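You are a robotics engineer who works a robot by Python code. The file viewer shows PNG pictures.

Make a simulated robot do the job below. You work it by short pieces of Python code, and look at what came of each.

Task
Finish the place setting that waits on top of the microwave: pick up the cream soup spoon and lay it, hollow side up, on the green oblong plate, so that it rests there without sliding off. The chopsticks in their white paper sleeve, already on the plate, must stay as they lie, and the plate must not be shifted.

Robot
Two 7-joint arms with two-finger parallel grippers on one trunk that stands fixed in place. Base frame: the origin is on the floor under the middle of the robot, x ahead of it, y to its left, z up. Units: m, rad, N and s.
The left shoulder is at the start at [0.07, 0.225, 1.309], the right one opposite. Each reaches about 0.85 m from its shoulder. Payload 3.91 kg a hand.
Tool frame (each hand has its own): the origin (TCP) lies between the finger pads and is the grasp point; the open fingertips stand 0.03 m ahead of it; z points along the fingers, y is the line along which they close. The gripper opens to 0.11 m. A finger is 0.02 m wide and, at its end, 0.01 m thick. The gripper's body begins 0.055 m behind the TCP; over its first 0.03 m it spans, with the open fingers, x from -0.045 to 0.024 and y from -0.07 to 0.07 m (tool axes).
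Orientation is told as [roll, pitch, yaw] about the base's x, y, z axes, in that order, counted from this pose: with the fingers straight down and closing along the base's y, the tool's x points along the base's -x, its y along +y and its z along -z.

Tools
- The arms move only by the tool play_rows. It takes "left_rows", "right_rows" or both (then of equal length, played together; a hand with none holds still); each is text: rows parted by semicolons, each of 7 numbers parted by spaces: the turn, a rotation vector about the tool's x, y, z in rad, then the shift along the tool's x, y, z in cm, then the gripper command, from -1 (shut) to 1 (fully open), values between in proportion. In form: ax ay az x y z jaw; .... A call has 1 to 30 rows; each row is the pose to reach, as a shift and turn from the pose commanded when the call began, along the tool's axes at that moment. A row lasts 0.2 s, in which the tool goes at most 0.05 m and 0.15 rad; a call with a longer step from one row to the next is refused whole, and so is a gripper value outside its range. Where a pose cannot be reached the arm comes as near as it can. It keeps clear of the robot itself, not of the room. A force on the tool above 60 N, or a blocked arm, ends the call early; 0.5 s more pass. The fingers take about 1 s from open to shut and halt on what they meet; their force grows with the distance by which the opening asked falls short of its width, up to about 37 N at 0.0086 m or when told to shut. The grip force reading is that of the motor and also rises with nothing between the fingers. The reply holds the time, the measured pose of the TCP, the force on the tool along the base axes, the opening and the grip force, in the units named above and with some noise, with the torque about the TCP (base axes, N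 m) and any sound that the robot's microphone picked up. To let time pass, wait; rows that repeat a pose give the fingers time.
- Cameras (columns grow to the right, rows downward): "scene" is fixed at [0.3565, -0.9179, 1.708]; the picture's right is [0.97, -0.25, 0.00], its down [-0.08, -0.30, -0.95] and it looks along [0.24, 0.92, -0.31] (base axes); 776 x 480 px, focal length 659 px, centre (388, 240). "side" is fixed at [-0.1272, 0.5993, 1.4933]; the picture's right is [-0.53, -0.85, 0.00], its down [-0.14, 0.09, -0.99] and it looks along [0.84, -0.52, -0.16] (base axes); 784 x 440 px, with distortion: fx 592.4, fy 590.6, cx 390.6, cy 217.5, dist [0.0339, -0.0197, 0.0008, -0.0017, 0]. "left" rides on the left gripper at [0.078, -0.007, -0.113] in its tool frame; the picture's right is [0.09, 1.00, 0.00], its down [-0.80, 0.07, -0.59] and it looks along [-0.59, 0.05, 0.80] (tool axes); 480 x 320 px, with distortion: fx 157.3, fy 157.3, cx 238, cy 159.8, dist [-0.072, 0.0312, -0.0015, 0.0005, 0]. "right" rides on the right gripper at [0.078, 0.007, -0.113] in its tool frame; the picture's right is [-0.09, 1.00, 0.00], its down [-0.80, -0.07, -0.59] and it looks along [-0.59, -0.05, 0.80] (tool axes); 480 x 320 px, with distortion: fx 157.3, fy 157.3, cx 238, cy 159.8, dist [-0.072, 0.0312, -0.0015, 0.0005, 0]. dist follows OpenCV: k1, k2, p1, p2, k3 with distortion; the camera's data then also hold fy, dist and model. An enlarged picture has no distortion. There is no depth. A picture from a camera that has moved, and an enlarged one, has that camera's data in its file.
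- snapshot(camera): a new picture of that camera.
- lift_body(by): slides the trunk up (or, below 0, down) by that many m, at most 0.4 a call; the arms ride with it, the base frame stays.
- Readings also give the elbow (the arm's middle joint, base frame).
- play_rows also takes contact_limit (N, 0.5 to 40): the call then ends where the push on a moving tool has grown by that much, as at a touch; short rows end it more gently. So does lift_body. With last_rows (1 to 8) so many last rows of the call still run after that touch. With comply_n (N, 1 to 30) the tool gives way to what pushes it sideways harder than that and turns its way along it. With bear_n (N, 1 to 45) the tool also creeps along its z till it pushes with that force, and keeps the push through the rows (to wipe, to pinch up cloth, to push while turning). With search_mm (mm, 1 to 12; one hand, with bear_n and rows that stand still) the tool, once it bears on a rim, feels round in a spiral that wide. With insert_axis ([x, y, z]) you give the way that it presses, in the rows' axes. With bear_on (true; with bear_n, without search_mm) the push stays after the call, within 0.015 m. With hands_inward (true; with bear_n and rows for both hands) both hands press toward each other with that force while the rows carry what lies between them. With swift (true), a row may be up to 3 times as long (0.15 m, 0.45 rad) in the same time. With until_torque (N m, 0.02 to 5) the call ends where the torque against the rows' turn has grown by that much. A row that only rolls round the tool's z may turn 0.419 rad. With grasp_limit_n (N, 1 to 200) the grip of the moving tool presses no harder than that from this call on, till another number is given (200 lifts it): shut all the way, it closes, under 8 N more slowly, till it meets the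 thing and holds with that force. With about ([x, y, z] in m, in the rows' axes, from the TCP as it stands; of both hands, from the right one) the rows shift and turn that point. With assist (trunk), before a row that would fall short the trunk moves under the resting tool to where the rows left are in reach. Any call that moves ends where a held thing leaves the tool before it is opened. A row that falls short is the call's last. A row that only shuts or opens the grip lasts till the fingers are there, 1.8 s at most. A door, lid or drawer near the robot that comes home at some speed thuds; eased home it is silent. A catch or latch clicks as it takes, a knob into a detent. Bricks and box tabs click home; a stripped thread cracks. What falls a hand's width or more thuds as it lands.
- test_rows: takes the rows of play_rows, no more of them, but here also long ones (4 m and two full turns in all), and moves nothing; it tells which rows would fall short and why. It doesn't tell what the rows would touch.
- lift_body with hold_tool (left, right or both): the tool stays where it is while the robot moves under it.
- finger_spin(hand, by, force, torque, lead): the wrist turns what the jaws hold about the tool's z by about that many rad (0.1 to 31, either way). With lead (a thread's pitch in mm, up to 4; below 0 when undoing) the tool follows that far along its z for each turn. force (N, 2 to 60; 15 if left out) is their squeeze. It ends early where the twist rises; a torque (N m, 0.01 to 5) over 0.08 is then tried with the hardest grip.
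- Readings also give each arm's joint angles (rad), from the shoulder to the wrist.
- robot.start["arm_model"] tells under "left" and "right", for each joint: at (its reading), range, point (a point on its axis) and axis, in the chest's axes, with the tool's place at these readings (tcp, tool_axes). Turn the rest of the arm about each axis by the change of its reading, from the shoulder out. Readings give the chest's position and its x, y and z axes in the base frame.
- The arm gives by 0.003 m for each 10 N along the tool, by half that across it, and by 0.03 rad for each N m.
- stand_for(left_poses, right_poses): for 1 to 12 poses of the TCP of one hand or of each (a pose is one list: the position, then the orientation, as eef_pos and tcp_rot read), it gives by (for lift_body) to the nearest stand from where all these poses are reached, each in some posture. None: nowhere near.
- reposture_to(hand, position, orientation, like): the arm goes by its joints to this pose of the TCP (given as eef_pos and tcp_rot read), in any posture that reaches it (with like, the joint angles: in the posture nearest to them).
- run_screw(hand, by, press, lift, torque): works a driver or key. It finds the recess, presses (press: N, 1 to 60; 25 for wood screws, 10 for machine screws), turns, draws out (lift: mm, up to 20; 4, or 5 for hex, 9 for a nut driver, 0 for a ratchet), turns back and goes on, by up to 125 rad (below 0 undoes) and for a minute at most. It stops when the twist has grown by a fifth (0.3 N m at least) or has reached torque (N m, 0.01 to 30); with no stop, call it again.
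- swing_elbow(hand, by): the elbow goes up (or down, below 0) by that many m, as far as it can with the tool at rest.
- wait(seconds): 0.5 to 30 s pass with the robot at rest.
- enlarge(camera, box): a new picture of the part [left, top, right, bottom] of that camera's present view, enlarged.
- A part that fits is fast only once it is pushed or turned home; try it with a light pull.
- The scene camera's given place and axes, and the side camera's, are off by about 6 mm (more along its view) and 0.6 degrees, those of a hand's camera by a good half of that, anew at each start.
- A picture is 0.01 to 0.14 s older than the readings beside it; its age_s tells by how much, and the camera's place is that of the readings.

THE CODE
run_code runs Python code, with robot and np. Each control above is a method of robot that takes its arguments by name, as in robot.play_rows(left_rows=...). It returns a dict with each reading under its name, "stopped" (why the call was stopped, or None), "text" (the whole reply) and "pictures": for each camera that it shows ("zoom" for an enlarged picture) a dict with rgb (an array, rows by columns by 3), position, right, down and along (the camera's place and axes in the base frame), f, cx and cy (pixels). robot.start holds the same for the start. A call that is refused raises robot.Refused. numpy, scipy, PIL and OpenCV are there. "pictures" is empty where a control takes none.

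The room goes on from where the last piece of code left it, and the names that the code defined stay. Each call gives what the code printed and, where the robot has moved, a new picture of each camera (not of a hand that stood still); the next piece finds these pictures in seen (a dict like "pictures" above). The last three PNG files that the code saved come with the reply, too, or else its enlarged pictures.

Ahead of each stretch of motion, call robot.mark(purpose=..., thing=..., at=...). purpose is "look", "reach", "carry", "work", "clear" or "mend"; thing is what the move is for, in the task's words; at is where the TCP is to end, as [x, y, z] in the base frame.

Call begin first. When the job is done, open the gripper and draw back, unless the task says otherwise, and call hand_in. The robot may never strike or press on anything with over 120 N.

Request:
begin()

```text
The code runs in /workdir/runs/start0.
t: 0.0
left_eef_pos: [0.4669, 0.3424, 1.3735]
left_tcp_rot: [0.001, -0.001, 0.003]
left_force: [-0.1, -0.2, -1.3]
left_torque: [0.01, 0.01, 0.0]
left_grip_width: 0.1099
left_gripper_force: 0.0
left_joint angles: [2.768, -0.122, 2.363, 1.415, 1.463, 1.223, -2.405]
left_elbow: [0.1905, 0.2031, 1.5828]
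right_eef_pos: [0.3067, -0.0015, 1.4608]
right_tcp_rot: [0.0, -0.001, 0.001]
right_force: [-0.3, -0.4, 0.3]
right_torque: [-0.02, -0.01, -0.04]
right_grip_width: 0.11
right_gripper_force: 0.0
right_joint angles: [2.779, 0.234, -2.101, 1.501, 1.408, 2.007, -0.752]
right_elbow: [0.1878, -0.2748, 1.5843]
trunk travel left (down, up): [-0.804, 0.136]
chest position: [0.0033, 0.0007, 1.3082]
chest axes: [[1.0, 0.0004, -0.0033], [-0.0004, 1.0, -0.0008], [0.0033, 0.0008, 1.0]]
at 0 s; pictures: scene, right, left, side
```

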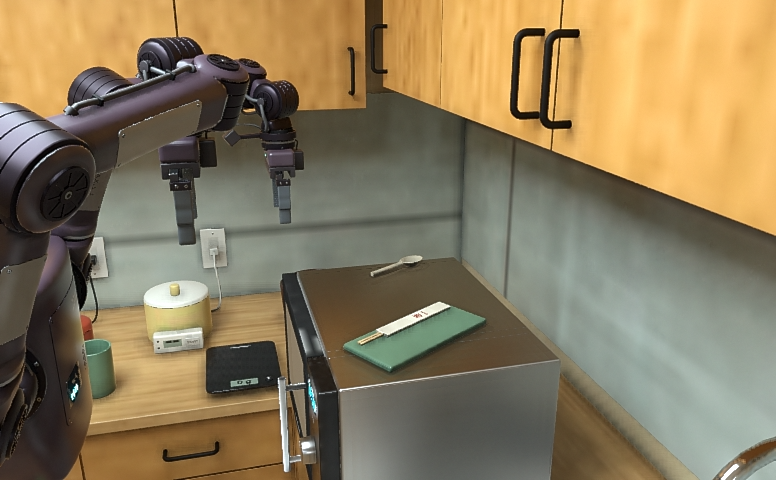

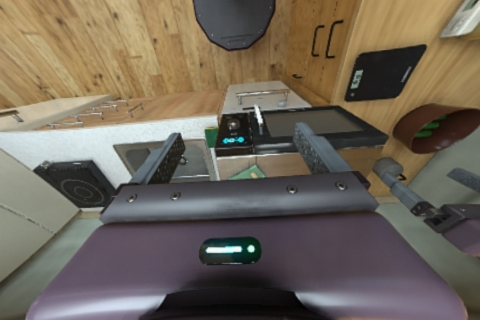

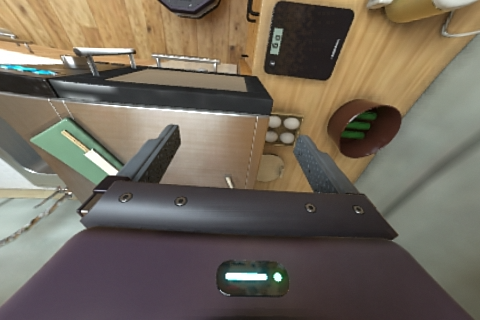

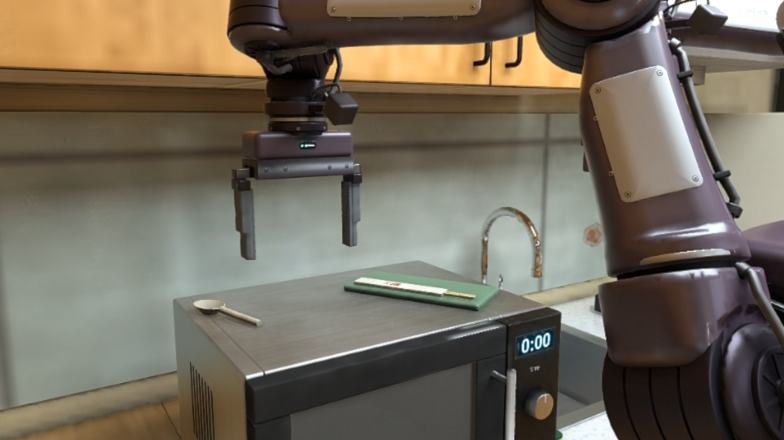

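```python
import numpy as np, cv2
from PIL import Image
print(robot.start.keys())
for k,v in robot.start['pictures'].items():
    print(k,{a:b for a,b in v.items() if a!='rgb'})
Z={}
def zoom(cam,box,name):
    r=robot.enlarge(camera=cam,box=box)
    p=r['pictures']['zoom']; Z[name]=p
    Image.fromarray(p['rgb']).save(name+'.png')
    print(name,p['rgb'].shape,{a:b for a,b in p.items() if a!='rgb'})
    return p
zoom('scene',[350,235,450,297],'sc_spoon')
zoom('side',[180,280,280,340],'si_spoon')
zoom('scene',[330,280,500,385],'sc_plate')
```

```text
dict_keys(['stopped', 'text', 't', 'left_eef_pos', 'left_tcp_rot', 'left_force', 'left_torque', 'left_grip_width', 'left_gripper_force', 'left_joint angles', 'left_elbow', 'right_eef_pos', 'right_tcp_rot', 'right_force', 'right_torque', 'right_grip_width', 'right_gripper_force', 'right_joint angles', 'right_elbow', 'trunk travel left (down, up)', 'chest position', 'chest axes', 'pictures', 'arm_model'])
scene {'position': array([ 0.3565, -0.9179,  1.708 ]), 'right': array([ 0.9675, -0.253 ,  0.    ]), 'down': array([-0.0796, -0.3044, -0.9492]), 'along': array([ 0.2401,  0.9183, -0.3147]), 'f': 659.4, 'cx': 388.0, 'cy': 240.0, 'age_s': 0.09}
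right {'position': array([0.2304, 0.0043, 1.5742]), 'right': array([8.660e-02, 9.962e-01, 4.000e-04]), 'down': array([ 0.8021, -0.0699,  0.5931]), 'along': array([ 0.5909, -0.051 , -0.8051]), 'f': 157.3, 'cx': 238.0, 'cy': 159.8, 'fy': 157.3, 'dist': array([-0.072 ,  0.0312, -0.0015,  0.0005,  0.    ]), 'model': 'radial', 'age_s': 0.03}
left {'position': array([0.3881, 0.3344, 1.4872]), 'right': array([-8.92e-02,  9.96e-01, -9.00e-04]), 'down': array([0.8014, 0.0723, 0.5937]), 'along': array([ 0.5914,  0.0522, -0.8048]), 'f': 157.3, 'cx': 238.0, 'cy': 159.8, 'fy': 157.3, 'dist': array([-0.072 ,  0.0312, -0.0015,  0.0005,  0.    ]), 'model': 'radial', 'age_s': 0.052}
side {'position': array([-0.1272,  0.5993,  1.4933]), 'right': array([-0.5295, -0.8483,  0.    ]), 'down': array([-0.1398,  0.0873, -0.9863]), 'along': array([ 0.8367, -0.5223, -0.1648]), 'f': 592.4, 'cx': 390.6, 'cy': 217.5, 'fy': 590.6, 'dist': array([ 0.0339, -0.0197,  0.0008, -0.0017,  0.    ]), 'model': 'radial', 'age_s': 0.084}
sc_spoon (480, 776, 3) {'position': array([ 0.3565, -0.9179,  1.708 ]), 'right': array([ 0.9675, -0.253 ,  0.    ]), 'down': array([-0.0796, -0.3044, -0.9492]), 'along': array([ 0.2401,  0.9183, -0.3147]), 'f': 5105.0, 'cx': 295.1, 'cy': 38.7, 'age_s': 0.09}
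si_spoon (443, 784, 3) {'position': array([-0.1272,  0.5993,  1.4933]), 'right': array([-0.5295, -0.8483,  0.    ]), 'down': array([-0.1398,  0.0873, -0.9863]), 'along': array([ 0.8367, -0.5223, -0.1648]), 'f': 4363.1, 'cx': 1568.4, 'cy': -458.4, 'age_s': 0.084}
sc_plate (480, 776, 3) {'position': array([ 0.3565, -0.9179,  1.708 ]), 'right': array([ 0.9675, -0.253 ,  0.    ]), 'down': array([-0.0796, -0.3044, -0.9492]), 'along': array([ 0.2401,  0.9183, -0.3147]), 'f': 3009.9, 'cx': 264.8, 'cy': -182.2, 'age_s': 0.09}
at 0 s; pictures: sc_spoon.png, si_spoon.png, sc_plate.png
```

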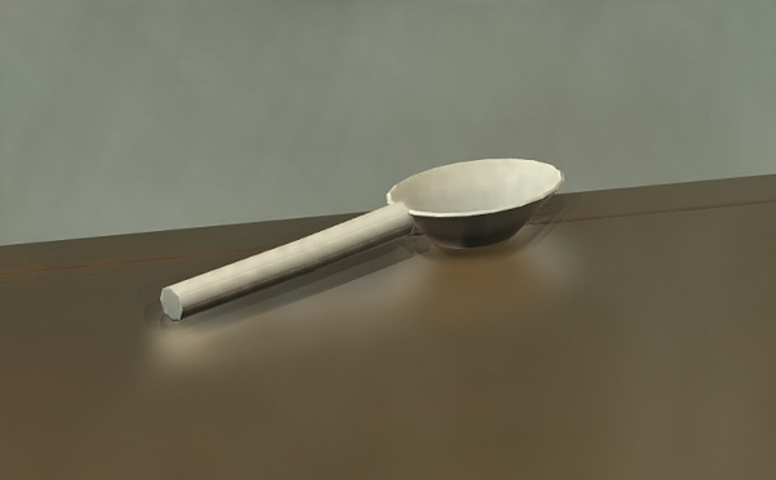

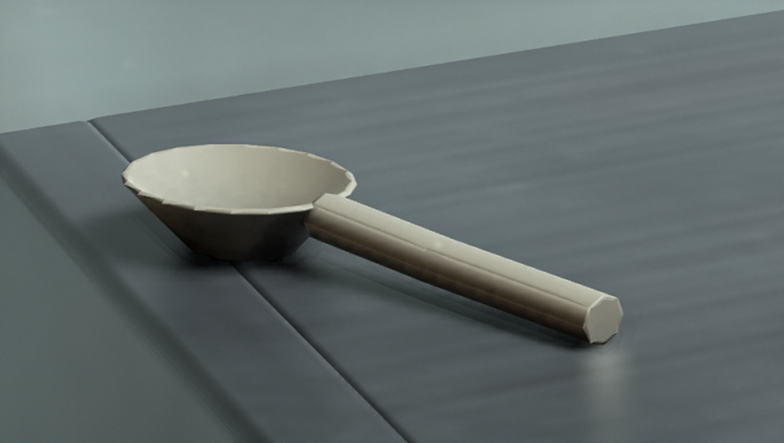

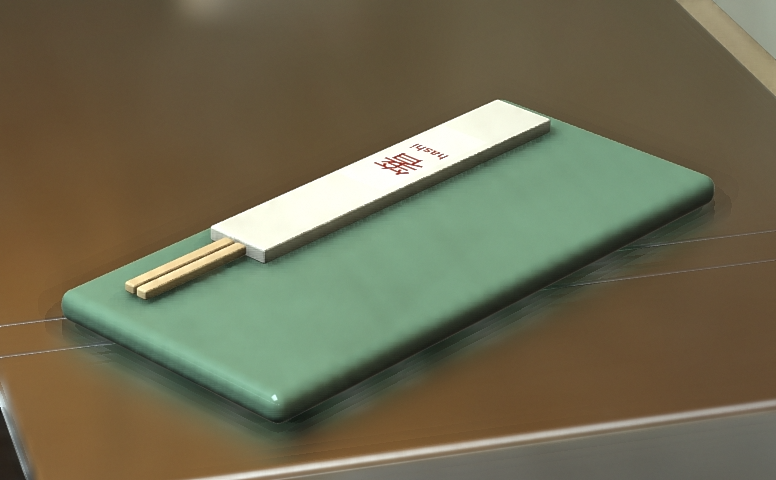

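```python
zoom('side',[335,250,510,335],'si_plate')
zoom('left',[180,130,300,210],'l_spoon')
zoom('left',[10,90,160,210],'l_plate')
```

```text
si_plate (443, 784, 3) {'position': array([-0.1272,  0.5993,  1.4933]), 'right': array([-0.5295, -0.8483,  0.    ]), 'down': array([-0.1398,  0.0873, -0.9863]), 'along': array([ 0.8367, -0.5223, -0.1648]), 'f': 2655.1, 'cx': 249.0, 'cy': -115.0, 'age_s': 0.084}
l_spoon (320, 480, 3) {'position': array([0.3881, 0.3344, 1.4872]), 'right': array([-8.92e-02,  9.96e-01, -9.00e-04]), 'down': array([0.8014, 0.0723, 0.5937]), 'along': array([ 0.5914,  0.0522, -0.8048]), 'f': 618.3, 'cx': 232.0, 'cy': 118.6, 'age_s': 0.052}
l_plate (320, 480, 3) {'position': array([0.3881, 0.3344, 1.4872]), 'right': array([-8.92e-02,  9.96e-01, -9.00e-04]), 'down': array([0.8014, 0.0723, 0.5937]), 'along': array([ 0.5914,  0.0522, -0.8048]), 'f': 401.8, 'cx': 635.9, 'cy': 185.1, 'age_s': 0.052}
at 0 s; pictures: si_plate.png, l_spoon.png, l_plate.png
```

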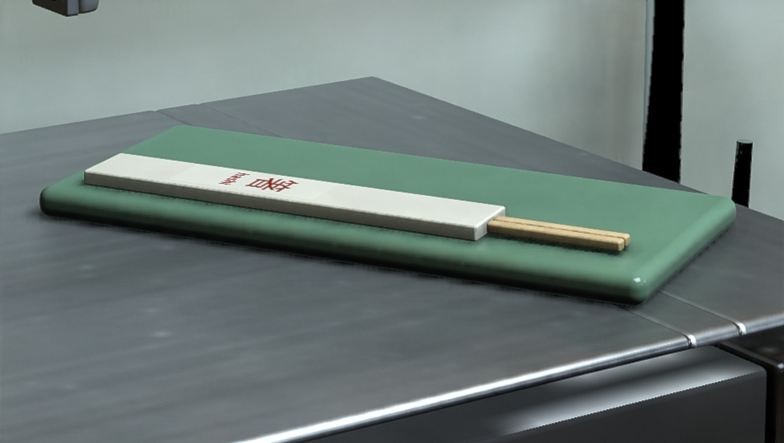

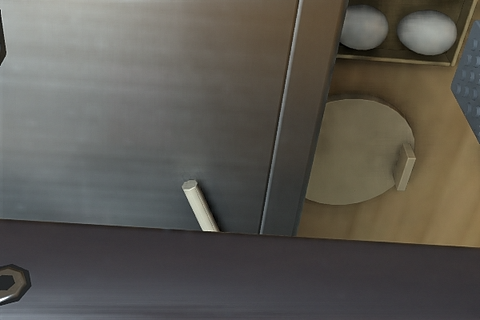

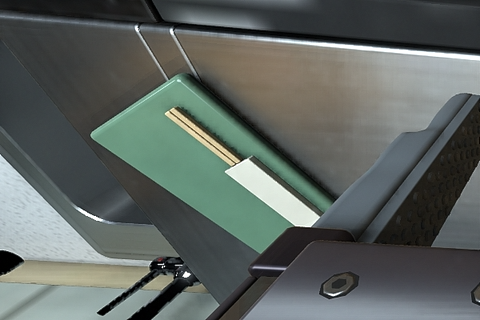

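```python
def ray(p,u,v):
    if 'dist' in p and p.get('dist') is not None:
        K=np.array([[p['f'],0,p['cx']],[0,p.get('fy',p['f']),p['cy']],[0,0,1]])
        x,y=cv2.undistortPoints(np.array([[[u,v]]],float),K,np.array(p['dist']))[0,0]
    else:
        x=(u-p['cx'])/p['f'];y=(v-p['cy'])/p['f']
    d=np.array(p['along'])+x*np.array(p['right'])+y*np.array(p['down'])
    return np.array(p['position']),d/np.linalg.norm(d)
def proj(p,X):
    d=np.array(X)-p['position']
    c=np.array([d@p['right'],d@p['down'],d@p['along']])
    if 'dist' in p and p.get('dist') is not None:
        K=np.array([[p['f'],0,p['cx']],[0,p.get('fy',p['f']),p['cy']],[0,0,1]])
        return cv2.projectPoints(c[None],np.zeros(3),np.zeros(3),K,np.array(p['dist']))[0][0,0]
    return np.array([p['cx']+p['f']*c[0]/c[2],p['cy']+p['f']*c[1]/c[2]])
def tri(obs):
    A=np.zeros((3,3));b=np.zeros(3);R=[]
    for n,u,v in obs:
        o,d=ray(Z[n],u,v);M=np.eye(3)-np.outer(d,d);A+=M;b+=M@o;R.append((o,M))
    X=np.linalg.solve(A,b)
    return X,[round(float(np.linalg.norm(M@(X-o))*1000),1) for o,M in R]
def onz(n,u,v,z):
    o,d=ray(Z[n] if isinstance(n,str) else n,u,v);return o+d*(z-o[2])/d[2]
F={
'hend':[('sc_spoon',171,303),('si_spoon',603,319),('l_spoon',190,184)],
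'bowl':[('sc_spoon',476,187),('si_spoon',239,178)],
'junc':[('sc_spoon',398,204),('si_spoon',325,196)],
'A':[('sc_plate',64,297),('si_plate',640,287),('l_plate',186,75)],
'B':[('sc_plate',276,402),('si_plate',735,202),('l_plate',92,135)],
'C':[('sc_plate',713,182),('si_plate',180,127)],
's_nl':[('sc_plate',211,227),('si_plate',479,228),('l_plate',253,157)],
's_nr':[('sc_plate',265,251),('si_plate',504,208),('l_plate',225,172)],
's_fl':[('sc_plate',497,99),('si_plate',84,172)],
's_fr':[('sc_plate',550,120),('si_plate',121,154)],
}
P={}
for k,o in F.items():
    X,r=tri(o);P[k]=X;print(k,X.round(4),r, tri(o[:2])[0].round(4),tri(o[:2])[1])
print(robot.start['arm_model'])
```

```text
hend [0.648  0.332  1.2075] [0.8, 1.7, 2.1] [0.6491 0.3324 1.208 ] [0.7, 0.7]
bowl [0.7471 0.3747 1.217 ] [0.3, 0.3] [0.7471 0.3747 1.217 ] [0.3, 0.3]
junc [0.7215 0.3643 1.2182] [0.5, 0.5] [0.7215 0.3643 1.2182] [0.5, 0.5]
A [0.5281 0.0292 1.212 ] [2.7, 5.2, 6.4] [0.5318 0.0314 1.2109] [1.7, 1.7]
B [ 0.5824 -0.0646  1.2144] [2.3, 6.8, 6.8] [ 0.5858 -0.0607  1.2121] [2.6, 2.6]
C [0.7907 0.059  1.2125] [1.8, 1.8] [0.7907 0.059  1.2125] [1.8, 1.8]
s_nl [0.5883 0.0524 1.2206] [1.7, 4.7, 5.2] [0.5912 0.0548 1.2199] [1.7, 1.7]
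s_nr [0.6031 0.0279 1.2216] [1.6, 6.3, 6.3] [0.6059 0.0323 1.2196] [2.1, 2.1]
s_fl [0.7295 0.1374 1.22  ] [1.2, 1.2] [0.7295 0.1374 1.22  ] [1.2, 1.2]
s_fr [0.7435 0.1134 1.22  ] [1.5, 1.5] [0.7435 0.1134 1.22  ] [1.5, 1.5]
{'left': {'at': [2.76879, -0.12287, 2.36335, 1.41633, 1.46276, 1.22313, -2.40594], 'range': [[-1.15192, 2.96706], [-0.40143, 2.56563], [-2.56563, 2.56563], [0.03491, 2.51327], [-1.46608, 1.46608], [-2.00713, 2.00713], [-3.00197, 3.00197]], 'point': [[0.0656, 0.154, 0.0005], [0.0656, 0.224, 0.0006], [0.0979, 0.2129, 0.0839], [0.1871, 0.2009, 0.2747], [0.4035, 0.3872, 0.2845], [0.4559, 0.3399, 0.2592], [0.4563, 0.3399, 0.2042]], 'axis': [[0.0, -1.0, -0.0008], [-0.9325, -0.0003, 0.3611], [-0.3584, 0.1234, -0.9254], [-0.6232, 0.7064, 0.3355], [-0.2471, 0.2292, -0.9415], [0.6705, 0.7419, 0.0046], [-0.0059, -0.0008, 1.0]], 'slides': [False, False, False, False, False, False, False], 'tcp': [0.4571, 0.34, 0.0692], 'tool_axes': [[-1.0, -0.0007, -0.0059], [-0.0007, 1.0, 0.0008], [0.0059, 0.0008, -1.0]]}, 'right': {'at': [2.77909, 0.23318, -2.10207, 1.50116, 1.40935, 2.00713, -0.75206], 'range': [[-1.15192, 2.96706], [-0.40143, 2.56563], [-2.56563, 2.56563], [0.03491, 2.51327], [-1.46608, 1.46608], [-2.00713, 2.00713], [-3.00197, 3.00197]], 'point': [[0.0656, -0.156, 0.0003], [0.0656, -0.226, 0.0002], [0.0964, -0.2469, 0.0822], [0.1791, -0.2788, 0.2736], [0.3467, -0.0507, 0.3124], [0.2969, -0.0043, 0.3439], [0.2972, -0.0043, 0.2889]], 'axis': [[0.0, -1.0, -0.0008], [0.9362, 0.0003, -0.3515], [0.342, -0.2317, 0.9107], [-0.766, 0.4926, 0.413], [0.3033, -0.2896, 0.9078], [-0.6826, -0.7308, -0.0051], [0.0061, 0.0012, -1.0]], 'slides': [False, False, False, False, False, False, False], 'tcp': [0.298, -0.0041, 0.1539], 'tool_axes': [[-1.0, -0.0007, -0.0061], [-0.0007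, 1.0, 0.0012], [0.0061, 0.0012, -1.0]]}}
at 0 s; pictures: none, as the robot has not moved
```

```python
zoom('side',[440,20,580,120],'si_cab')
zoom('scene',[470,10,650,170],'sc_cab')
zoom('side',[200,0,420,270],'si_hand')
```

```text
si_cab (443, 784, 3) {'position': array([-0.1272,  0.5993,  1.4933]), 'right': array([-0.5295, -0.8483,  0.    ]), 'down': array([-0.1398,  0.0873, -0.9863]), 'along': array([ 0.8367, -0.5223, -0.1648]), 'f': 2626.4, 'cx': -136.5, 'cy': 875.9, 'age_s': 0.084}
sc_cab (480, 776, 3) {'position': array([ 0.3565, -0.9179,  1.708 ]), 'right': array([ 0.9675, -0.253 ,  0.    ]), 'down': array([-0.0796, -0.3044, -0.9492]), 'along': array([ 0.2401,  0.9183, -0.3147]), 'f': 1978.2, 'cx': -128.0, 'cy': 690.0, 'age_s': 0.09}
si_hand (443, 784, 3) {'position': array([-0.1272,  0.5993,  1.4933]), 'right': array([-0.5295, -0.8483,  0.    ]), 'down': array([-0.1398,  0.0873, -0.9863]), 'along': array([ 0.8367, -0.5223, -0.1648]), 'f': 972.6, 'cx': 523.4, 'cy': 356.9, 'age_s': 0.084}
at 0 s; pictures: si_cab.png, sc_cab.png, si_hand.png
```

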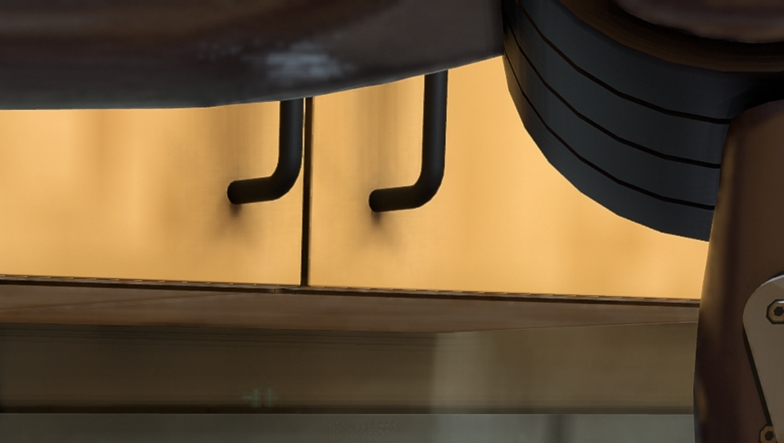

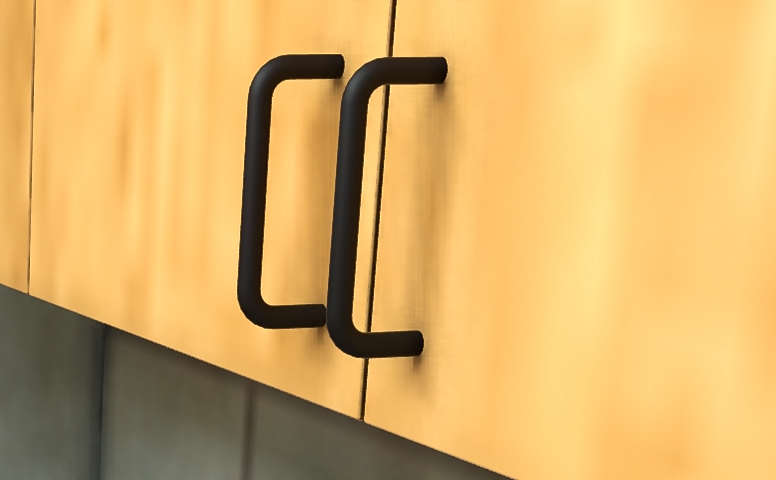

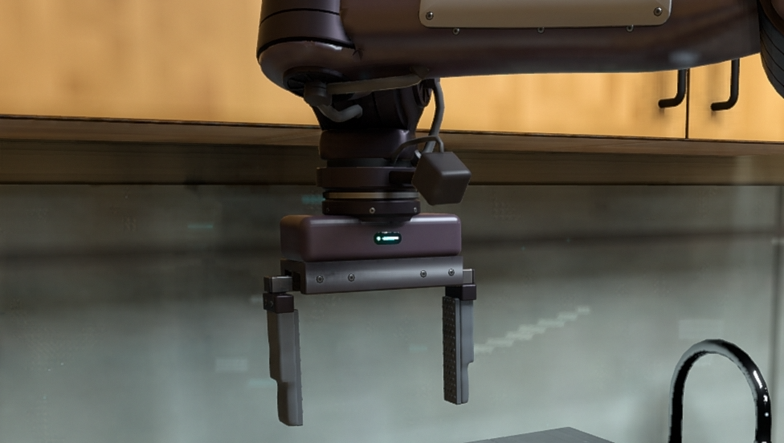

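```python
for k,o in {'h1':[('si_cab',233,192),('sc_cab',323,316)],'h2':[('si_cab',375,201),('sc_cab',420,343)],'gap':[('si_cab',305,287),('sc_cab',362,420)]}.items():
    print(k,*tri(o))
Z['scene0']=robot.start['pictures']['scene'];Z['side0']=robot.start['pictures']['side'];Z['left0']=robot.start['pictures']['left']
tcp=np.array(robot.start['left_eef_pos'])
for s in (1,-1):
    X=tcp+[0,s*0.06,-0.03]
    print(proj(Z['si_hand'],X),proj(Z['scene0'],X))
zoom('scene',[240,140,330,240],'sc_hand')
for s in (1,-1):
    X=tcp+[0,s*0.06,-0.03]
    print(proj(Z['sc_hand'],X))
zoom('scene',[140,160,240,260],'sc_rhand')
for s in (1,-1):
    X=np.array(robot.start['right_eef_pos'])+[0,s*0.06,-0.03]
    print(proj(Z['sc_rhand'],X))
```

```text
h1 [ 0.76001116 -0.13895393  1.59441266] [1.1, 1.1]
h2 [ 0.76057421 -0.21995595  1.59444067] [1.1, 1.1]
gap [ 0.75985198 -0.18027001  1.55663844] [0.8, 0.8]
[293.65245943 430.86855721] [277.31274174 208.48094856]
[458.65832125 409.29823405] [283.60337394 225.05843743]
sc_hand (480, 776, 3) {'position': array([ 0.3565, -0.9179,  1.708 ]), 'right': array([ 0.9675, -0.253 ,  0.    ]), 'down': array([-0.0796, -0.3044, -0.9492]), 'along': array([ 0.2401,  0.9183, -0.3147]), 'f': 3165.1, 'cx': 882.4, 'cy': 480.0, 'age_s': 0.09}
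[351.10451757 328.70950906]
[381.29936134 408.28095283]
sc_rhand (480, 776, 3) {'position': array([ 0.3565, -0.9179,  1.708 ]), 'right': array([ 0.9675, -0.253 ,  0.    ]), 'down': array([-0.0796, -0.3044, -0.9492]), 'along': array([ 0.2401,  0.9183, -0.3147]), 'f': 3165.1, 'cx': 1338.4, 'cy': 384.0, 'age_s': 0.09}
[377.01957247 285.86641615]
[365.59131723 407.48604088]
at 0 s; pictures: sc_hand.png, sc_rhand.png
```

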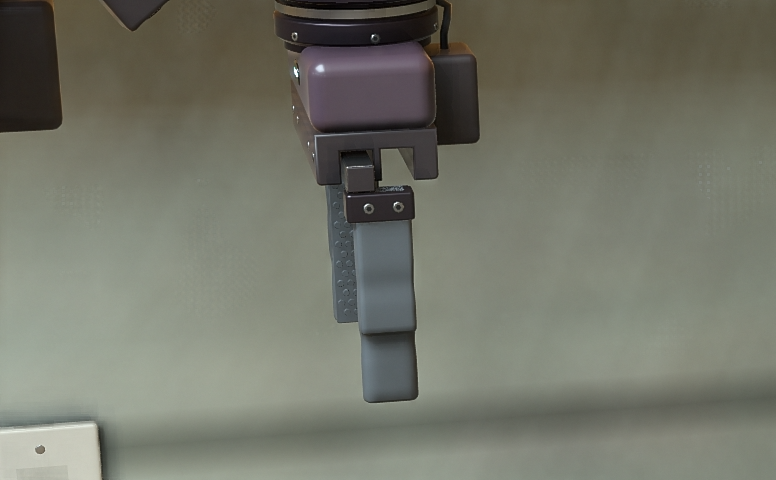

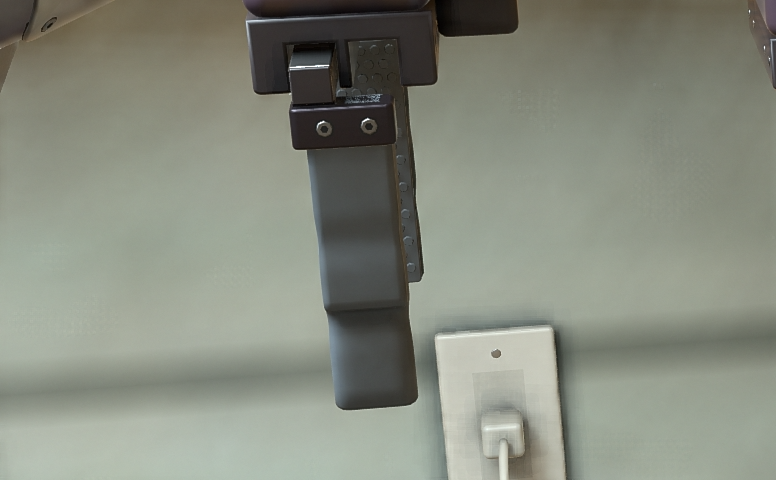

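```python
from scipy.spatial.transform import Rotation as Rot, Slerp
R0=np.diag([-1.,1,-1])
def Rof(rpy): return Rot.from_euler('xyz',rpy).as_matrix()@R0
def rpyof(R): return Rot.from_matrix(R@R0.T).as_euler('xyz')
def jaw(w): return 2*w/0.11-1
cmd={'p':np.array(robot.start['left_eef_pos']),'R':Rof(robot.start['left_tcp_rot'])}
def rows(poses,base=None):
    b=base or cmd;out=[]
    for p,R,j in poses:
        rv=Rot.from_matrix(b['R'].T@R).as_rotvec();s=b['R'].T@(np.array(p)-b['p'])*100
        out.append(' '.join('%.4f'%v for v in [*rv,*s,j]))
    return '; '.join(out)
def ease(n):
    t=np.arange(1,n+1)/n;return 0.5-0.5*np.cos(np.pi*t)
def bez(pts,t):
    pts=[np.array(p,float) for p in pts]
    while len(pts)>1: pts=[a*(1-t)+b*t for a,b in zip(pts,pts[1:])]
    return pts[0]
def path(pts,Ra,Rb,ja,jb,n):
    sl=Slerp([0,1],Rot.from_matrix([Ra,Rb]))
    return [(bez(pts,t),sl(min(t,1)).as_matrix(),ja+(jb-ja)*t) for t in ease(n)]
def show(r):
    print(r['text'])
hd=P['bowl']-np.array([0.6491,0.3324,1.208]);yaw=np.arctan2(hd[1],hd[0]);u=np.array([np.cos(yaw),np.sin(yaw),0])
print(np.degrees(yaw))
Rg=Rof([0,np.radians(-13),yaw])
tip=np.array([0.6491,0.3324,0])+0.055*u+[0.002,0,1.205]
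pg=tip-0.03*Rg[:,2]
pre=pg-0.055*Rg[:,2]
print(pg,pre)
ps=path([cmd['p'],[0.62,0.335,1.36],pre],cmd['R'],Rg,1,jaw(0.04),10)
print(np.max(np.linalg.norm(np.diff([cmd['p']]+[p[0] for p in ps],axis=0),axis=1)))
n=np.array([0.505,-0.863,0]);a=np.array([0.863,0.505,0])
Rp=Rof([0,np.radians(-13),np.radians(30.3)])
ac=((P['B']+P['C'])/2)@a
tipp=0.313*n+(ac-0.01)*a+[0,0,1.215]
pp=tipp-0.03*Rp[:,2];print(pp)
t=robot.test_rows(left_rows=rows(ps+[(pg,Rg,0),(pg+[0,0,0.05],Rg,0),((pg+pp)/2+[0,0,0.06],Rg,0),(pp+[0,0,0.04],Rp,0),(pp,Rp,0)]))
print(t)
print(robot.stand_for(left_poses=[[*pg,*rpyof(Rg)],[*pp,*rpyof(Rp)],[*pre,*rpyof(Rg)]]))
```

```text
23.322601594583215
[0.69540885 0.35150313 1.2342311 ] [0.68404748 0.34660484 1.28782146]
0.037590051924305916
[0.65368377 0.019906   1.2442311 ]
{'stopped': None, 'text': 'left hand would fall short: row 7, 8, 9, 10, 12, 13, 14, 15 (row 7: joint 3 at its end (1 is at the shoulder); short by 0.02 m and 0.035 rad; the last pose is in reach with the trunk moved by -0.05 m; with assist the robot looks for a place from which the rows are in reach)', 'left hand would fall short': 'row 7, 8, 9, 10, 12, 13, 14, 15 (row 7: joint 3 at its end (1 is at the shoulder); short by 0.02 m and 0.035 rad; the last pose is in reach with the trunk moved by -0.05 m; with assist the robot looks for a place from which the rows are in reach)', 'pictures': {}}
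{'stopped': None, 'text': 'by: 0.1', 'by': 0.1, 'pictures': {}}
at 0 s; pictures: scene, side
```

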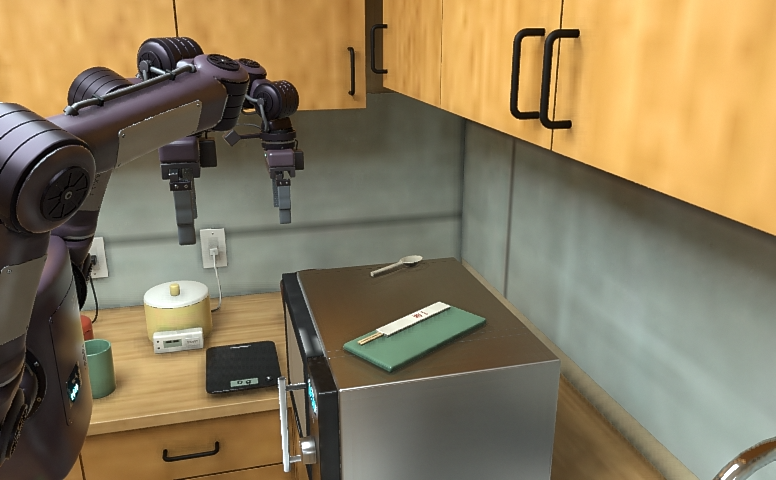

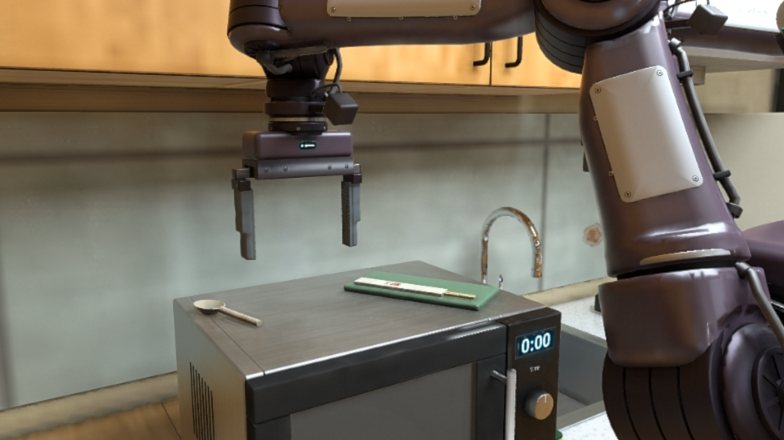

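```python
from scipy.optimize import least_squares
AM=robot.start['arm_model']['left']
chest=np.array(robot.start['chest position']);CA=np.array(robot.start['chest axes']).T
def fk(q,dz=0):
    R=np.eye(3);t=np.zeros(3);pts=[]
    for i in range(7):
        p=np.array(AM['point'][i]);ax=np.array(AM['axis'][i]);ax=ax/np.linalg.norm(ax)
        pts.append(R@p+t)
        Ri=Rot.from_rotvec(ax*(q[i]-AM['at'][i])).as_matrix()
        t=R@(p-Ri@p)+t;R=R@Ri
    tcp=R@np.array(AM['tcp'])+t
    W=lambda x:CA@x+chest+[0,0,dz]
    return W(tcp),CA@R@np.array(AM['tool_axes']).T,[W(p) for p in pts]
q0=np.array(robot.start['left_joint angles'])
print(fk(q0))
lo,hi=np.array(AM['range']).T
def ik(p,R,qi,dz=0,w=0.003,m=0.02):
    def f(q):
        a,b,_=fk(q,dz);return np.r_[(a-p),0.2*Rot.from_matrix(b@R.T).as_rotvec(),w*(q-qi)]
    s=least_squares(f,np.clip(qi,lo+m+1e-4,hi-m-1e-4),bounds=(lo+m,hi-m))
    return s.x,np.linalg.norm(s.fun[:3]),np.linalg.norm(s.fun[3:6])/0.2
for tilt in (13,20,30):
  for dz in (-0.05,0,0.05,0.1,0.13):
    Rg_=Rof([0,np.radians(-tilt),yaw]);Rp_=Rof([0,np.radians(-tilt),np.radians(30.3)])
    out=[]
    q=q0
    for p,R in [(tip-0.085*Rg_[:,2],Rg_),(tip-0.03*Rg_[:,2],Rg_),(tipp-0.03*Rp_[:,2]+[0,0,0.04],Rp_),(tipp-0.03*Rp_[:,2],Rp_)]:
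        q,e,er=ik(p,R,q,dz);out.append((round(e*1000,1),round(er,3),q.round(2).tolist()))
    print(tilt,dz);print('   ',out[1]);print('   ',out[3])
```

```text
(array([0.46072019, 0.34124395, 1.37561546]), array([[-1.00001714e+00, -2.00374234e-03,  2.83386792e-03],
       [-2.01112490e-03,  9.99998952e-01, -7.86764781e-07],
       [-2.83361844e-03, -3.66314403e-06, -1.00001947e+00]]), [array([0.06884005, 0.15472664, 1.30836032]), array([0.06881241, 0.22472672, 1.30840432]), array([0.10146092, 0.21378405, 1.39158976]), array([0.19144515, 0.20216022, 1.58204585]), array([0.40776537, 0.38859495, 1.59105121]), array([0.46010273, 0.34129607, 1.56561936]), array([0.4603341 , 0.34125205, 1.51061809])])
13 -0.05
    (np.float64(4.5), np.float64(0.035), [2.13, 0.13, 2.55, 0.52, 1.17, 1.1, -1.92])
    (np.float64(10.7), np.float64(0.102), [2.12, -0.38, 2.55, 0.41, 1.45, 0.97, -1.02])
13 0
    (np.float64(0.0), np.float64(0.0), [2.06, 0.11, 2.5, 0.55, 1.14, 1.02, -1.95])
    (np.float64(4.4), np.float64(0.04), [2.02, -0.38, 2.55, 0.36, 1.45, 1.0, -0.99])
13 0.05
    (np.float64(0.0), np.float64(0.0), [2.09, 0.02, 2.53, 0.81, 0.86, 0.91, -2.22])
    (np.float64(0.7), np.float64(0.004), [1.9, -0.38, 2.5, 0.29, 1.45, 0.99, -0.95])
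13 0.1
    (np.float64(0.0), np.float64(0.0), [2.01, -0.01, 2.49, 0.86, 0.83, 0.79, -2.24])
    (np.float64(3.5), np.float64(0.018), [1.78, -0.38, 2.34, 0.2, 1.45, 0.86, -0.9])
13 0.13
    (np.float64(0.0), np.float64(0.0), [1.96, -0.02, 2.48, 0.87, 0.8, 0.74, -2.25])
    (np.float64(3.9), np.float64(0.019), [1.71, -0.38, 2.2, 0.15, 1.45, 0.75, -0.86])
20 -0.05
    (np.float64(0.0), np.float64(0.0), [2.26, -0.03, 2.47, 0.88, 0.89, 0.91, -2.21])
    (np.float64(11.6), np.float64(0.045), [2.08, -0.38, 2.55, 0.31, 1.45, 1.06, -0.97])
20 0
    (np.float64(0.0), np.float64(0.0), [2.21, -0.09, 2.42, 0.98, 0.86, 0.77, -2.24])
    (np.float64(9.0), np.float64(0.016), [1.97, -0.38, 2.55, 0.25, 1.45, 1.1, -0.93])
20 0.05
    (np.float64(0.0), np.float64(0.0), [2.14, -0.13, 2.4, 1.04, 0.81, 0.66, -2.27])
    (np.float64(10.0), np.float64(0.049), [1.85, -0.38, 2.47, 0.17, 1.45, 1.08, -0.88])
20 0.1
    (np.float64(0.0), np.float64(0.0), [2.06, -0.15, 2.4, 1.08, 0.76, 0.57, -2.3])
    (np.float64(11.7), np.float64(0.055), [1.72, -0.37, 2.32, 0.05, 1.45, 0.96, -0.81])
20 0.13
    (np.float64(0.0), np.float64(0.0), [2.01, -0.15, 2.41, 1.08, 0.72, 0.52, -2.31])
    (np.float64(10.1), np.float64(0.066), [1.68, -0.38, 2.13, 0.05, 1.45, 0.78, -0.78])
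30 -0.05
    (np.float64(0.0), np.float64(0.0), [2.32, -0.24, 2.33, 1.17, 0.8, 0.59, -2.3])
    (np.float64(20.3), np.float64(0.027), [1.99, -0.38, 2.55, 0.13, 1.45, 1.22, -0.88])
30 0
    (np.float64(0.0), np.float64(0.0), [2.26, -0.27, 2.34, 1.25, 0.74, 0.49, -2.33])
    (np.float64(19.8), np.float64(0.072), [1.87, -0.38, 2.55, 0.05, 1.45, 1.28, -0.83])
30 0.05
    (np.float64(0.0), np.float64(0.0), [2.19, -0.29, 2.35, 1.3, 0.68, 0.4, -2.35])
    (np.float64(18.2), np.float64(0.125), [1.79, -0.38, 2.45, 0.05, 1.45, 1.18, -0.81])
30 0.1
    (np.float64(0.0), np.float64(0.0), [2.1, -0.29, 2.37, 1.31, 0.62, 0.31, -2.36])
    (np.float64(20.1), np.float64(0.165), [1.72, -0.38, 2.32, 0.05, 1.41, 1.05, -0.82])
30 0.13
    (np.float64(0.0), np.float64(0.0), [2.05, -0.29, 2.39, 1.31, 0.58, 0.27, -2.36])
    (np.float64(22.5), np.float64(0.179), [1.66, -0.38, 2.27, 0.05, 1.36, 1.0, -0.85])
at 0 s; pictures: none, as the robot has not moved
```

```python
rng=np.random.default_rng(0)
def sols(p,R,dz,N=40):
    out=[]
    for k in range(N):
        qi=lo+(hi-lo)*rng.random(7)
        q,e,er=ik(p,R,qi,dz,w=0.0005)
        if e<0.001 and er<0.01: out.append(q)
    return out
for nm,p,R in [('g',pg,Rg),('p',pp,Rp)]:
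    S=sols(p,R,0)
    print(nm)
    for q in sorted(S,key=lambda q:q[2]):
        print(q.round(2),'elbow',fk(q)[2][3].round(2),'j5',fk(q)[2][4].round(2),'margin',np.min(np.minimum(q-lo,hi-q)).round(2))
```

```text
g
[ 1.34  0.24 -0.32  0.76  0.84 -1.99 -0.46] elbow [0.36 0.29 1.26] j5 [0.62 0.29 1.38] margin 0.02
[ 1.28  0.24 -0.2   0.87  0.54 -1.97 -0.21] elbow [0.35 0.29 1.24] j5 [0.61 0.3  1.38] margin 0.04
[ 1.72  0.06 -0.06  0.06  1.34 -1.54 -1.  ] elbow [0.36 0.24 1.37] j5 [0.64 0.26 1.41] margin 0.02
[ 1.45  0.19  0.37  0.55 -1.15 -1.99  1.19] elbow [0.36 0.29 1.29] j5 [0.61 0.39 1.38] margin 0.02
[ 1.45  0.19  0.38  0.54 -1.15 -1.99  1.2 ] elbow [0.36 0.29 1.29] j5 [0.61 0.39 1.38] margin 0.02
[ 1.96  0.19  2.53  0.32  1.3   1.07 -1.77] elbow [0.35 0.29 1.4 ] j5 [0.61 0.39 1.45] margin 0.03
[ 2.11  0.08  2.55  0.66  1.01  1.03 -2.08] elbow [0.33 0.26 1.45] j5 [0.6  0.37 1.45] margin 0.02
[ 2.11  0.09  2.55  0.66  1.01  1.03 -2.08] elbow [0.33 0.26 1.45] j5 [0.6  0.37 1.45] margin 0.02
[ 2.11  0.09  2.55  0.66  1.01  1.03 -2.08] elbow [0.33 0.26 1.45] j5 [0.6  0.37 1.45] margin 0.02
p
at 0 s; pictures: none, as the robot has not moved
```

```python
from scipy.optimize import minimize
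def best(p,R,dz,starts):
    bs=None
    for qi in starts:
        cons=[{'type':'eq','fun':lambda x:(lambda a,b,_:np.r_[a-p,0.2*Rot.from_matrix(b@R.T).as_rotvec()])(*fk(x[:7],dz))},
              {'type':'ineq','fun':lambda x:np.r_[x[:7]-lo-x[7],hi-x[:7]-x[7]]}]
        s=minimize(lambda x:-x[7],np.r_[qi,0],constraints=cons,method='SLSQP',options={'maxiter':60})
        if np.linalg.norm(cons[0]['fun'](s.x))<1e-3 and (bs is None or s.x[7]>bs[7]): bs=s.x
    return bs
a0=P['B']@a
print(a0,ac)
st=[np.array([2.0,-0.3,2.4,0.5,1.3,0.9,-1.])]
for along in (0.075,0.095):
 for tilt,roll in ((8,0),(13,0),(20,0),(13,-6),(13,-12)):
  for dz in (0,0.06,0.12):
    R=Rof([np.radians(roll),np.radians(-tilt),np.radians(30.3)])
    t_=0.313*n+(a0+along)*a+[0,0,1.215]
    b=best(t_-0.03*R[:,2],R,dz,st)
    print(along,tilt,roll,dz,R[:,2].round(2),None if b is None else b.round(2))
```

```text
0.46995747714041064 0.5910491555412941
0.075 8 0 0 [ 0.12  0.07 -0.99] [ 2.13 -0.38  2.85  0.56  1.32  1.21 -1.09 -0.29]
0.075 8 0 0.06 [ 0.12  0.07 -0.99] [ 1.94 -0.5   2.28  0.42  1.56  0.69 -0.89 -0.09]
0.075 8 0 0.12 [ 0.12  0.07 -0.99] [ 1.66 -0.59  1.26  0.3   1.66 -0.22 -0.77 -0.19]
0.075 13 0 0 [ 0.19  0.11 -0.97] [ 2.08 -0.5   2.4   0.45  1.57  0.83 -0.88 -0.1 ]
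0.075 13 0 0.06 [ 0.19  0.11 -0.97] [ 1.82 -0.69  1.54  0.5   1.66  0.07 -0.87 -0.29]
0.075 13 0 0.12 [ 0.19  0.11 -0.97] [ 1.46 -0.67  0.58  0.45  1.74 -0.7  -0.79 -0.27]
0.075 20 0 0 [ 0.3   0.17 -0.94] [ 2.04 -0.77  1.84  0.68  1.58  0.37 -0.96 -0.37]
0.075 20 0 0.06 [ 0.3   0.17 -0.94] [ 1.5  -0.74  0.56  0.58  1.81 -0.6  -0.87 -0.34]
0.075 20 0 0.12 [ 0.3   0.17 -0.94] [ 1.26 -0.71  0.26  0.65  1.78 -0.79 -0.82 -0.31]
0.075 13 -6 0 [ 0.25  0.02 -0.97] [ 2.39 -0.58  2.75  1.02  1.06  0.84 -1.44 -0.18]
0.075 13 -6 0.06 [ 0.25  0.02 -0.97] [ 1.88 -0.82  1.66  0.84  1.56  0.09 -1.08 -0.42]
0.075 13 -6 0.12 [ 0.25  0.02 -0.97] [ 1.32 -0.71  0.48  0.71  1.77 -0.78 -0.93 -0.31]
0.075 13 -12 0 [ 0.29 -0.07 -0.95] [ 2.46 -0.6   2.76  1.17  1.    0.69 -1.54 -0.2 ]
0.075 13 -12 0.06 [ 0.29 -0.07 -0.95] [ 1.45 -0.76  0.68  0.84  1.82 -0.68 -1.08 -0.36]
0.075 13 -12 0.12 [ 0.29 -0.07 -0.95] [ 1.21 -0.72  0.41  0.9   1.79 -0.86 -1.03 -0.32]
0.095 8 0 0 [ 0.12  0.07 -0.99] [ 2.12 -0.34  2.95  0.56  1.14  1.3  -1.27 -0.38]
0.095 8 0 0.06 [ 0.12  0.07 -0.99] [ 1.96 -0.4   2.61  0.43  1.38  1.01 -1.04 -0.04]
0.095 8 0 0.12 [ 0.12  0.07 -0.99] [ 1.77 -0.44  2.14  0.28  1.51  0.61 -0.87 -0.04]
0.095 13 0 0 [ 0.19  0.11 -0.97] [ 2.09 -0.42  2.66  0.48  1.39  1.08 -1.04 -0.09]
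0.095 13 0 0.06 [ 0.19  0.11 -0.97] [ 1.87 -0.53  1.89  0.33  1.6   0.39 -0.83 -0.13]
0.095 13 0 0.12 [ 0.19  0.11 -0.97] [ 1.52 -0.59  0.55  0.28  1.66 -0.79 -0.69 -0.19]
0.095 20 0 0 [ 0.3   0.17 -0.94] [ 1.92 -0.62  1.49  0.34  1.68  0.08 -0.8  -0.22]
0.095 20 0 0.06 [ 0.3   0.17 -0.94] [ 1.56 -0.68  0.61  0.46  1.75 -0.62 -0.81 -0.28]
0.095 20 0 0.12 [ 0.3   0.17 -0.94] [ 1.32 -0.66  0.25  0.54  1.72 -0.86 -0.76 -0.25]
0.095 13 -6 0 [ 0.25  0.02 -0.97] [ 2.01 -0.59  1.89  0.52  1.61  0.28 -0.96 -0.19]
0.095 13 -6 0.06 [ 0.25  0.02 -0.97] [ 2.29 -0.59  2.75  1.07  0.89  0.77 -1.57 -0.19]
0.095 13 -6 0.12 [ 0.25  0.02 -0.97] [ 1.37 -0.65  0.49  0.6   1.72 -0.82 -0.87 -0.25]
0.095 13 -12 0 [ 0.29 -0.07 -0.95] [ 2.39 -0.56  2.72  1.08  1.02  0.71 -1.53 -0.15]
0.095 13 -12 0.06 [ 0.29 -0.07 -0.95] [ 1.5  -0.71  0.73  0.75  1.77 -0.69 -1.04 -0.31]
0.095 13 -12 0.12 [ 0.29 -0.07 -0.95] [ 1.26 -0.67  0.43  0.81  1.74 -0.89 -0.98 -0.27]
at 0 s; pictures: none, as the robot has not moved
```

```python
import time
AX=[np.array(x)/np.linalg.norm(x) for x in AM['axis']];PT=[np.array(x) for x in AM['point']];AT=np.array(AM['at'])
KK=[np.array([[0,-x[2],x[1]],[x[2],0,-x[0]],[-x[1],x[0],0]]) for x in AX];K2=[k@k for k in KK]
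TA=Rot.from_matrix(np.array(AM['tool_axes']).T).as_matrix();CAo=Rot.from_matrix(CA).as_matrix()
OFF=np.array(robot.start['left_eef_pos'])-fk(q0)[0]
def fkj(q,dz=0):
    R=CAo.copy();t=chest+[0,0,dz]+OFF;pts=[];axs=[]
    for i in range(7):
        pts.append(R@PT[i]+t);axs.append(R@AX[i])
        d=q[i]-AT[i];Ri=np.eye(3)+np.sin(d)*KK[i]+(1-np.cos(d))*K2[i]
        t=R@(PT[i]-Ri@PT[i])+t;R=R@Ri
    tcp=R@np.array(AM['tcp'])+t
    pts=np.array(pts);axs=np.array(axs)
    return tcp,R@TA,pts,np.vstack([np.cross(axs,tcp-pts).T,0.2*axs.T])
def best(p,R,dz,starts):
    res=[]
    def ce(x):
        a_,b_,_,J=fkj(x[:7],dz);return np.r_[a_-p,0.2*Rot.from_matrix(b_@R.T).as_rotvec()]
    def cj(x): return np.c_[fkj(x[:7],dz)[3],np.zeros(6)]
    G=np.vstack([np.c_[np.eye(7),-np.ones(7)],np.c_[-np.eye(7),-np.ones(7)]])
    for qi in starts:
        cons=[{'type':'eq','fun':ce,'jac':cj},{'type':'ineq','fun':lambda x:np.r_[x[:7]-lo-x[7],hi-x[:7]-x[7]],'jac':lambda x:G}]
        s=minimize(lambda x:-x[7],np.r_[qi,0],jac=lambda x:np.r_[np.zeros(7),-1],constraints=cons,method='SLSQP',options={'maxiter':60})
        if np.linalg.norm(ce(s.x))<1e-3: res.append(s.x)
    return sorted(res,key=lambda x:-x[7])
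t0=time.time()
for along in (0.08,0.11,0.14):
 for tilt in (5,13,22):
  for dz in (-0.1,0,0.06,0.12):
    R=Rof([0,np.radians(-tilt),np.radians(30.3)])
    t_=0.313*n+(a0+along)*a+[0,0,1.215]
    b=best(t_-0.03*R[:,2],R,dz,st+[lo+(hi-lo)*rng.random(7) for _ in range(10)])
    pos=[x for x in b if x[2]>1.2];neg=[x for x in b if x[2]<=1.2]
    print(along,tilt,dz,pos[0].round(2) if pos else None,neg[0].round(2) if neg else None)
print(time.time()-t0)
```

```text
0.08 5 -0.1 [ 2.32 -0.26  3.31  0.64  0.57  1.6  -1.73 -0.75] [ 2.38 -0.35 -2.89  0.7  -0.37  1.57 -2.56 -0.33]
0.08 5 0 [ 2.15 -0.34  3.    0.61  1.19  1.31 -1.21 -0.43] [ 1.82 -0.53 -3.5   0.13  4.84  1.98  2.7  -3.38]
0.08 5 0.06 [ 1.97 -0.41  2.61  0.44  1.48  0.98 -0.95 -0.04] [ 2.16 -0.28 -2.56  0.85 -0.98  1.08 -3.    0.  ]
0.08 5 0.12 [ 1.79 -0.51  1.99  0.36  1.58  0.41 -0.86 -0.11] [ 2.07 -0.24 -2.52  0.9  -0.95  0.93 -2.95  0.05]
0.08 13 -0.1 [ 2.35 -0.34  3.13  0.66  0.94  1.47 -1.41 -0.56] [ 2.44 -0.41 -2.84  0.77 -0.73  1.42 -2.84 -0.28]
0.08 13 0 [ 2.08 -0.52  2.35  0.47  1.58  0.79 -0.88 -0.11] [ 1.81 -0.28 -2.59  0.18  1.68  2.22 -0.59 -0.22]
0.08 13 0.06 [ 1.76 -0.68  1.28  0.45  1.72 -0.15 -0.84 -0.28] [ 2.22 -0.26 -2.49  0.99 -0.99  0.87 -2.93  0.07]
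0.08 13 0.12 [ 4.23  3.63  3.44  0.84 -1.35 -2.24 -4.26 -1.26] [ 2.11 -0.23 -2.46  1.03 -0.97  0.73 -2.89  0.11]
0.08 22 -0.1 [ 2.33 -0.47  2.75  0.57  1.38  1.2  -1.03 -0.19] [-1.3   3.57  1.12 -0.05  1.54  2.89 -0.7  -1.  ]
0.08 22 0 [ 2.03 -0.83  1.76  0.76  1.57  0.32 -1.   -0.43] [-1.34  3.49 -3.49  0.08 -1.95 -1.42  2.82 -0.93]
0.08 22 0.06 [ 1.64 -0.72  1.97  0.43 -2.    2.54  2.23 -0.53] [ 2.26 -0.26 -2.43  1.12 -1.03  0.67 -2.87  0.14]
0.08 22 0.12 [ -4.86  12.28  21.54   5.86  20.65   1.47  24.74 -21.74] [ 0.88 -0.17 -0.57  1.3   0.   -1.94  1.06  0.06]
0.11 5 -0.1 [ 1.93 -0.4   2.99 -0.03 -0.62  1.95  3.43 -0.42] [ 2.16 -0.39 -3.07  0.36 -0.55  1.73  3.5  -0.5 ]
0.11 5 0 [ 2.11 -0.28  3.08  0.56  0.93  1.4  -1.46 -0.52] [-0.86  3.45  0.18  0.84 -0.04  1.34 -2.3  -0.89]
0.11 5 0.06 [ 1.56 -0.44  2.77 -0.17 -1.22  1.88  2.93 -0.21] [ 1.16 -0.3  -0.2   0.92  0.   -2.04  0.88 -0.04]
0.11 5 0.12 [ 1.84 -0.37  2.61  0.4   1.29  1.   -1.12 -0.04] [ 1.04 -0.28 -0.24  0.95  0.   -1.96  0.89  0.05]
0.11 13 -0.1 [ 2.29 -0.3   3.14  0.57  0.74  1.52 -1.62 -0.58] [ 2.01 -0.49 -3.38  0.13  5.25  1.85  3.05 -3.78]
0.11 13 0 [ 2.09 -0.4   2.71  0.49  1.32  1.14 -1.11 -0.15] [ 1.67 -0.46 -0.64  0.11  1.45 -2.07 -0.43 -0.06]
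0.11 13 0.06 [ 1.9  -0.48  2.12  0.33  1.54  0.61 -0.88 -0.08] [ 2.16 -0.29 -2.57  0.85 -1.    0.94 -3.01 -0.01]
0.11 13 0.12 [-2.08  3.34  8.8   0.98  0.71 -8.24  0.39 -6.24] [ 2.06 -0.25 -2.53  0.89 -0.97  0.79 -2.97  0.04]
0.11 22 -0.1 [ 2.3  -0.41  2.85  0.56  1.16  1.3  -1.25 -0.28] [ 2.   -0.55 -3.43  0.15 -1.36  1.75 -3.5  -0.86]
0.11 22 0 [ 1.86 -0.63  1.23  0.34  1.7  -0.13 -0.8  -0.23] [ 2.14 -0.27 -2.25  0.69 -1.42  0.6   2.96  0.04]
0.11 22 0.06 [-7.17 -8.89  3.08  5.34 -6.4  -1.02  7.36 -8.49] [ 1.53 -0.68  0.52  0.48  1.74 -0.66 -0.81 -0.27]
0.11 22 0.12 [ 2.26 -0.69  2.86  1.17  0.47  0.76 -1.78 -0.29] [ 0.93 -0.16 -0.53  1.2   0.   -1.89  1.01  0.12]
0.14 5 -0.1 None None
0.14 5 0 [ 2.04 -0.25  3.14  0.46  0.66  1.49 -1.72 -0.58] [ 2.11 -0.33 -2.96  0.56 -0.5   1.45 -2.73 -0.39]
0.14 5 0.06 [ 1.95 -0.27  3.    0.45  0.88  1.34 -1.53 -0.43] [ 1.42 -0.33 -0.4   0.44  0.88 -1.93  0.08  0.07]
0.14 5 0.12 [ 1.83 -0.29  2.84  0.4   0.99  1.21 -1.43 -0.28] [-1.87  3.43 -0.16  5.74 -0.    1.77  3.99 -3.22]
0.14 13 -0.1 [ 2.2  -0.29  3.15  0.44  0.5   1.57 -1.86 -0.59] [ 1.92 -0.27 -3.05 -0.04  0.66  1.84 -1.7  -0.48]
0.14 13 0 [ 2.07 -0.33  2.87  0.48  1.04  1.28 -1.38 -0.3 ] [ 2.14 -0.37 -2.84  0.61 -0.9   1.25  3.25 -0.28]
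0.14 13 0.06 [ 1.94 -0.38  2.59  0.41  1.24  1.04 -1.17 -0.02] [-1.02  3.46  0.38  0.77 -0.8   1.06 -2.91 -0.9 ]
0.14 13 0.12 [ 1.71 -0.31  2.39  0.12  1.38  0.93 -0.96  0.09] [ 1.57 -0.22 -0.41  0.12 -1.38 -1.32  2.18  0.09]
0.14 22 -0.1 [ 2.25 -0.36  2.91  0.5   0.94  1.38 -1.47 -0.34] [ 1.76 -0.39 -0.61  0.27  1.09 -2.   -0.12  0.01]
0.14 22 0 [ 1.97 -0.43  2.23  0.26  1.49  0.82 -0.9  -0.02] [ 1.57 -0.39 -0.77  0.3   1.48 -2.02 -0.4  -0.01]
0.14 22 0.06 [-4.86 -0.38  5.55  0.39 -4.73  4.38 -6.71 -3.71] [ 1.09 -0.19 -0.44  1.08  0.   -1.92  0.94  0.09]
0.14 22 0.12 [ 1.68 -0.73  1.52  0.64  1.39  0.17 -0.98 -0.33] [ 1.16 -0.24 -0.77  0.77  1.23 -1.85 -0.05  0.16]
21.55244755744934
at 0 s; pictures: none, as the robot has not moved
```

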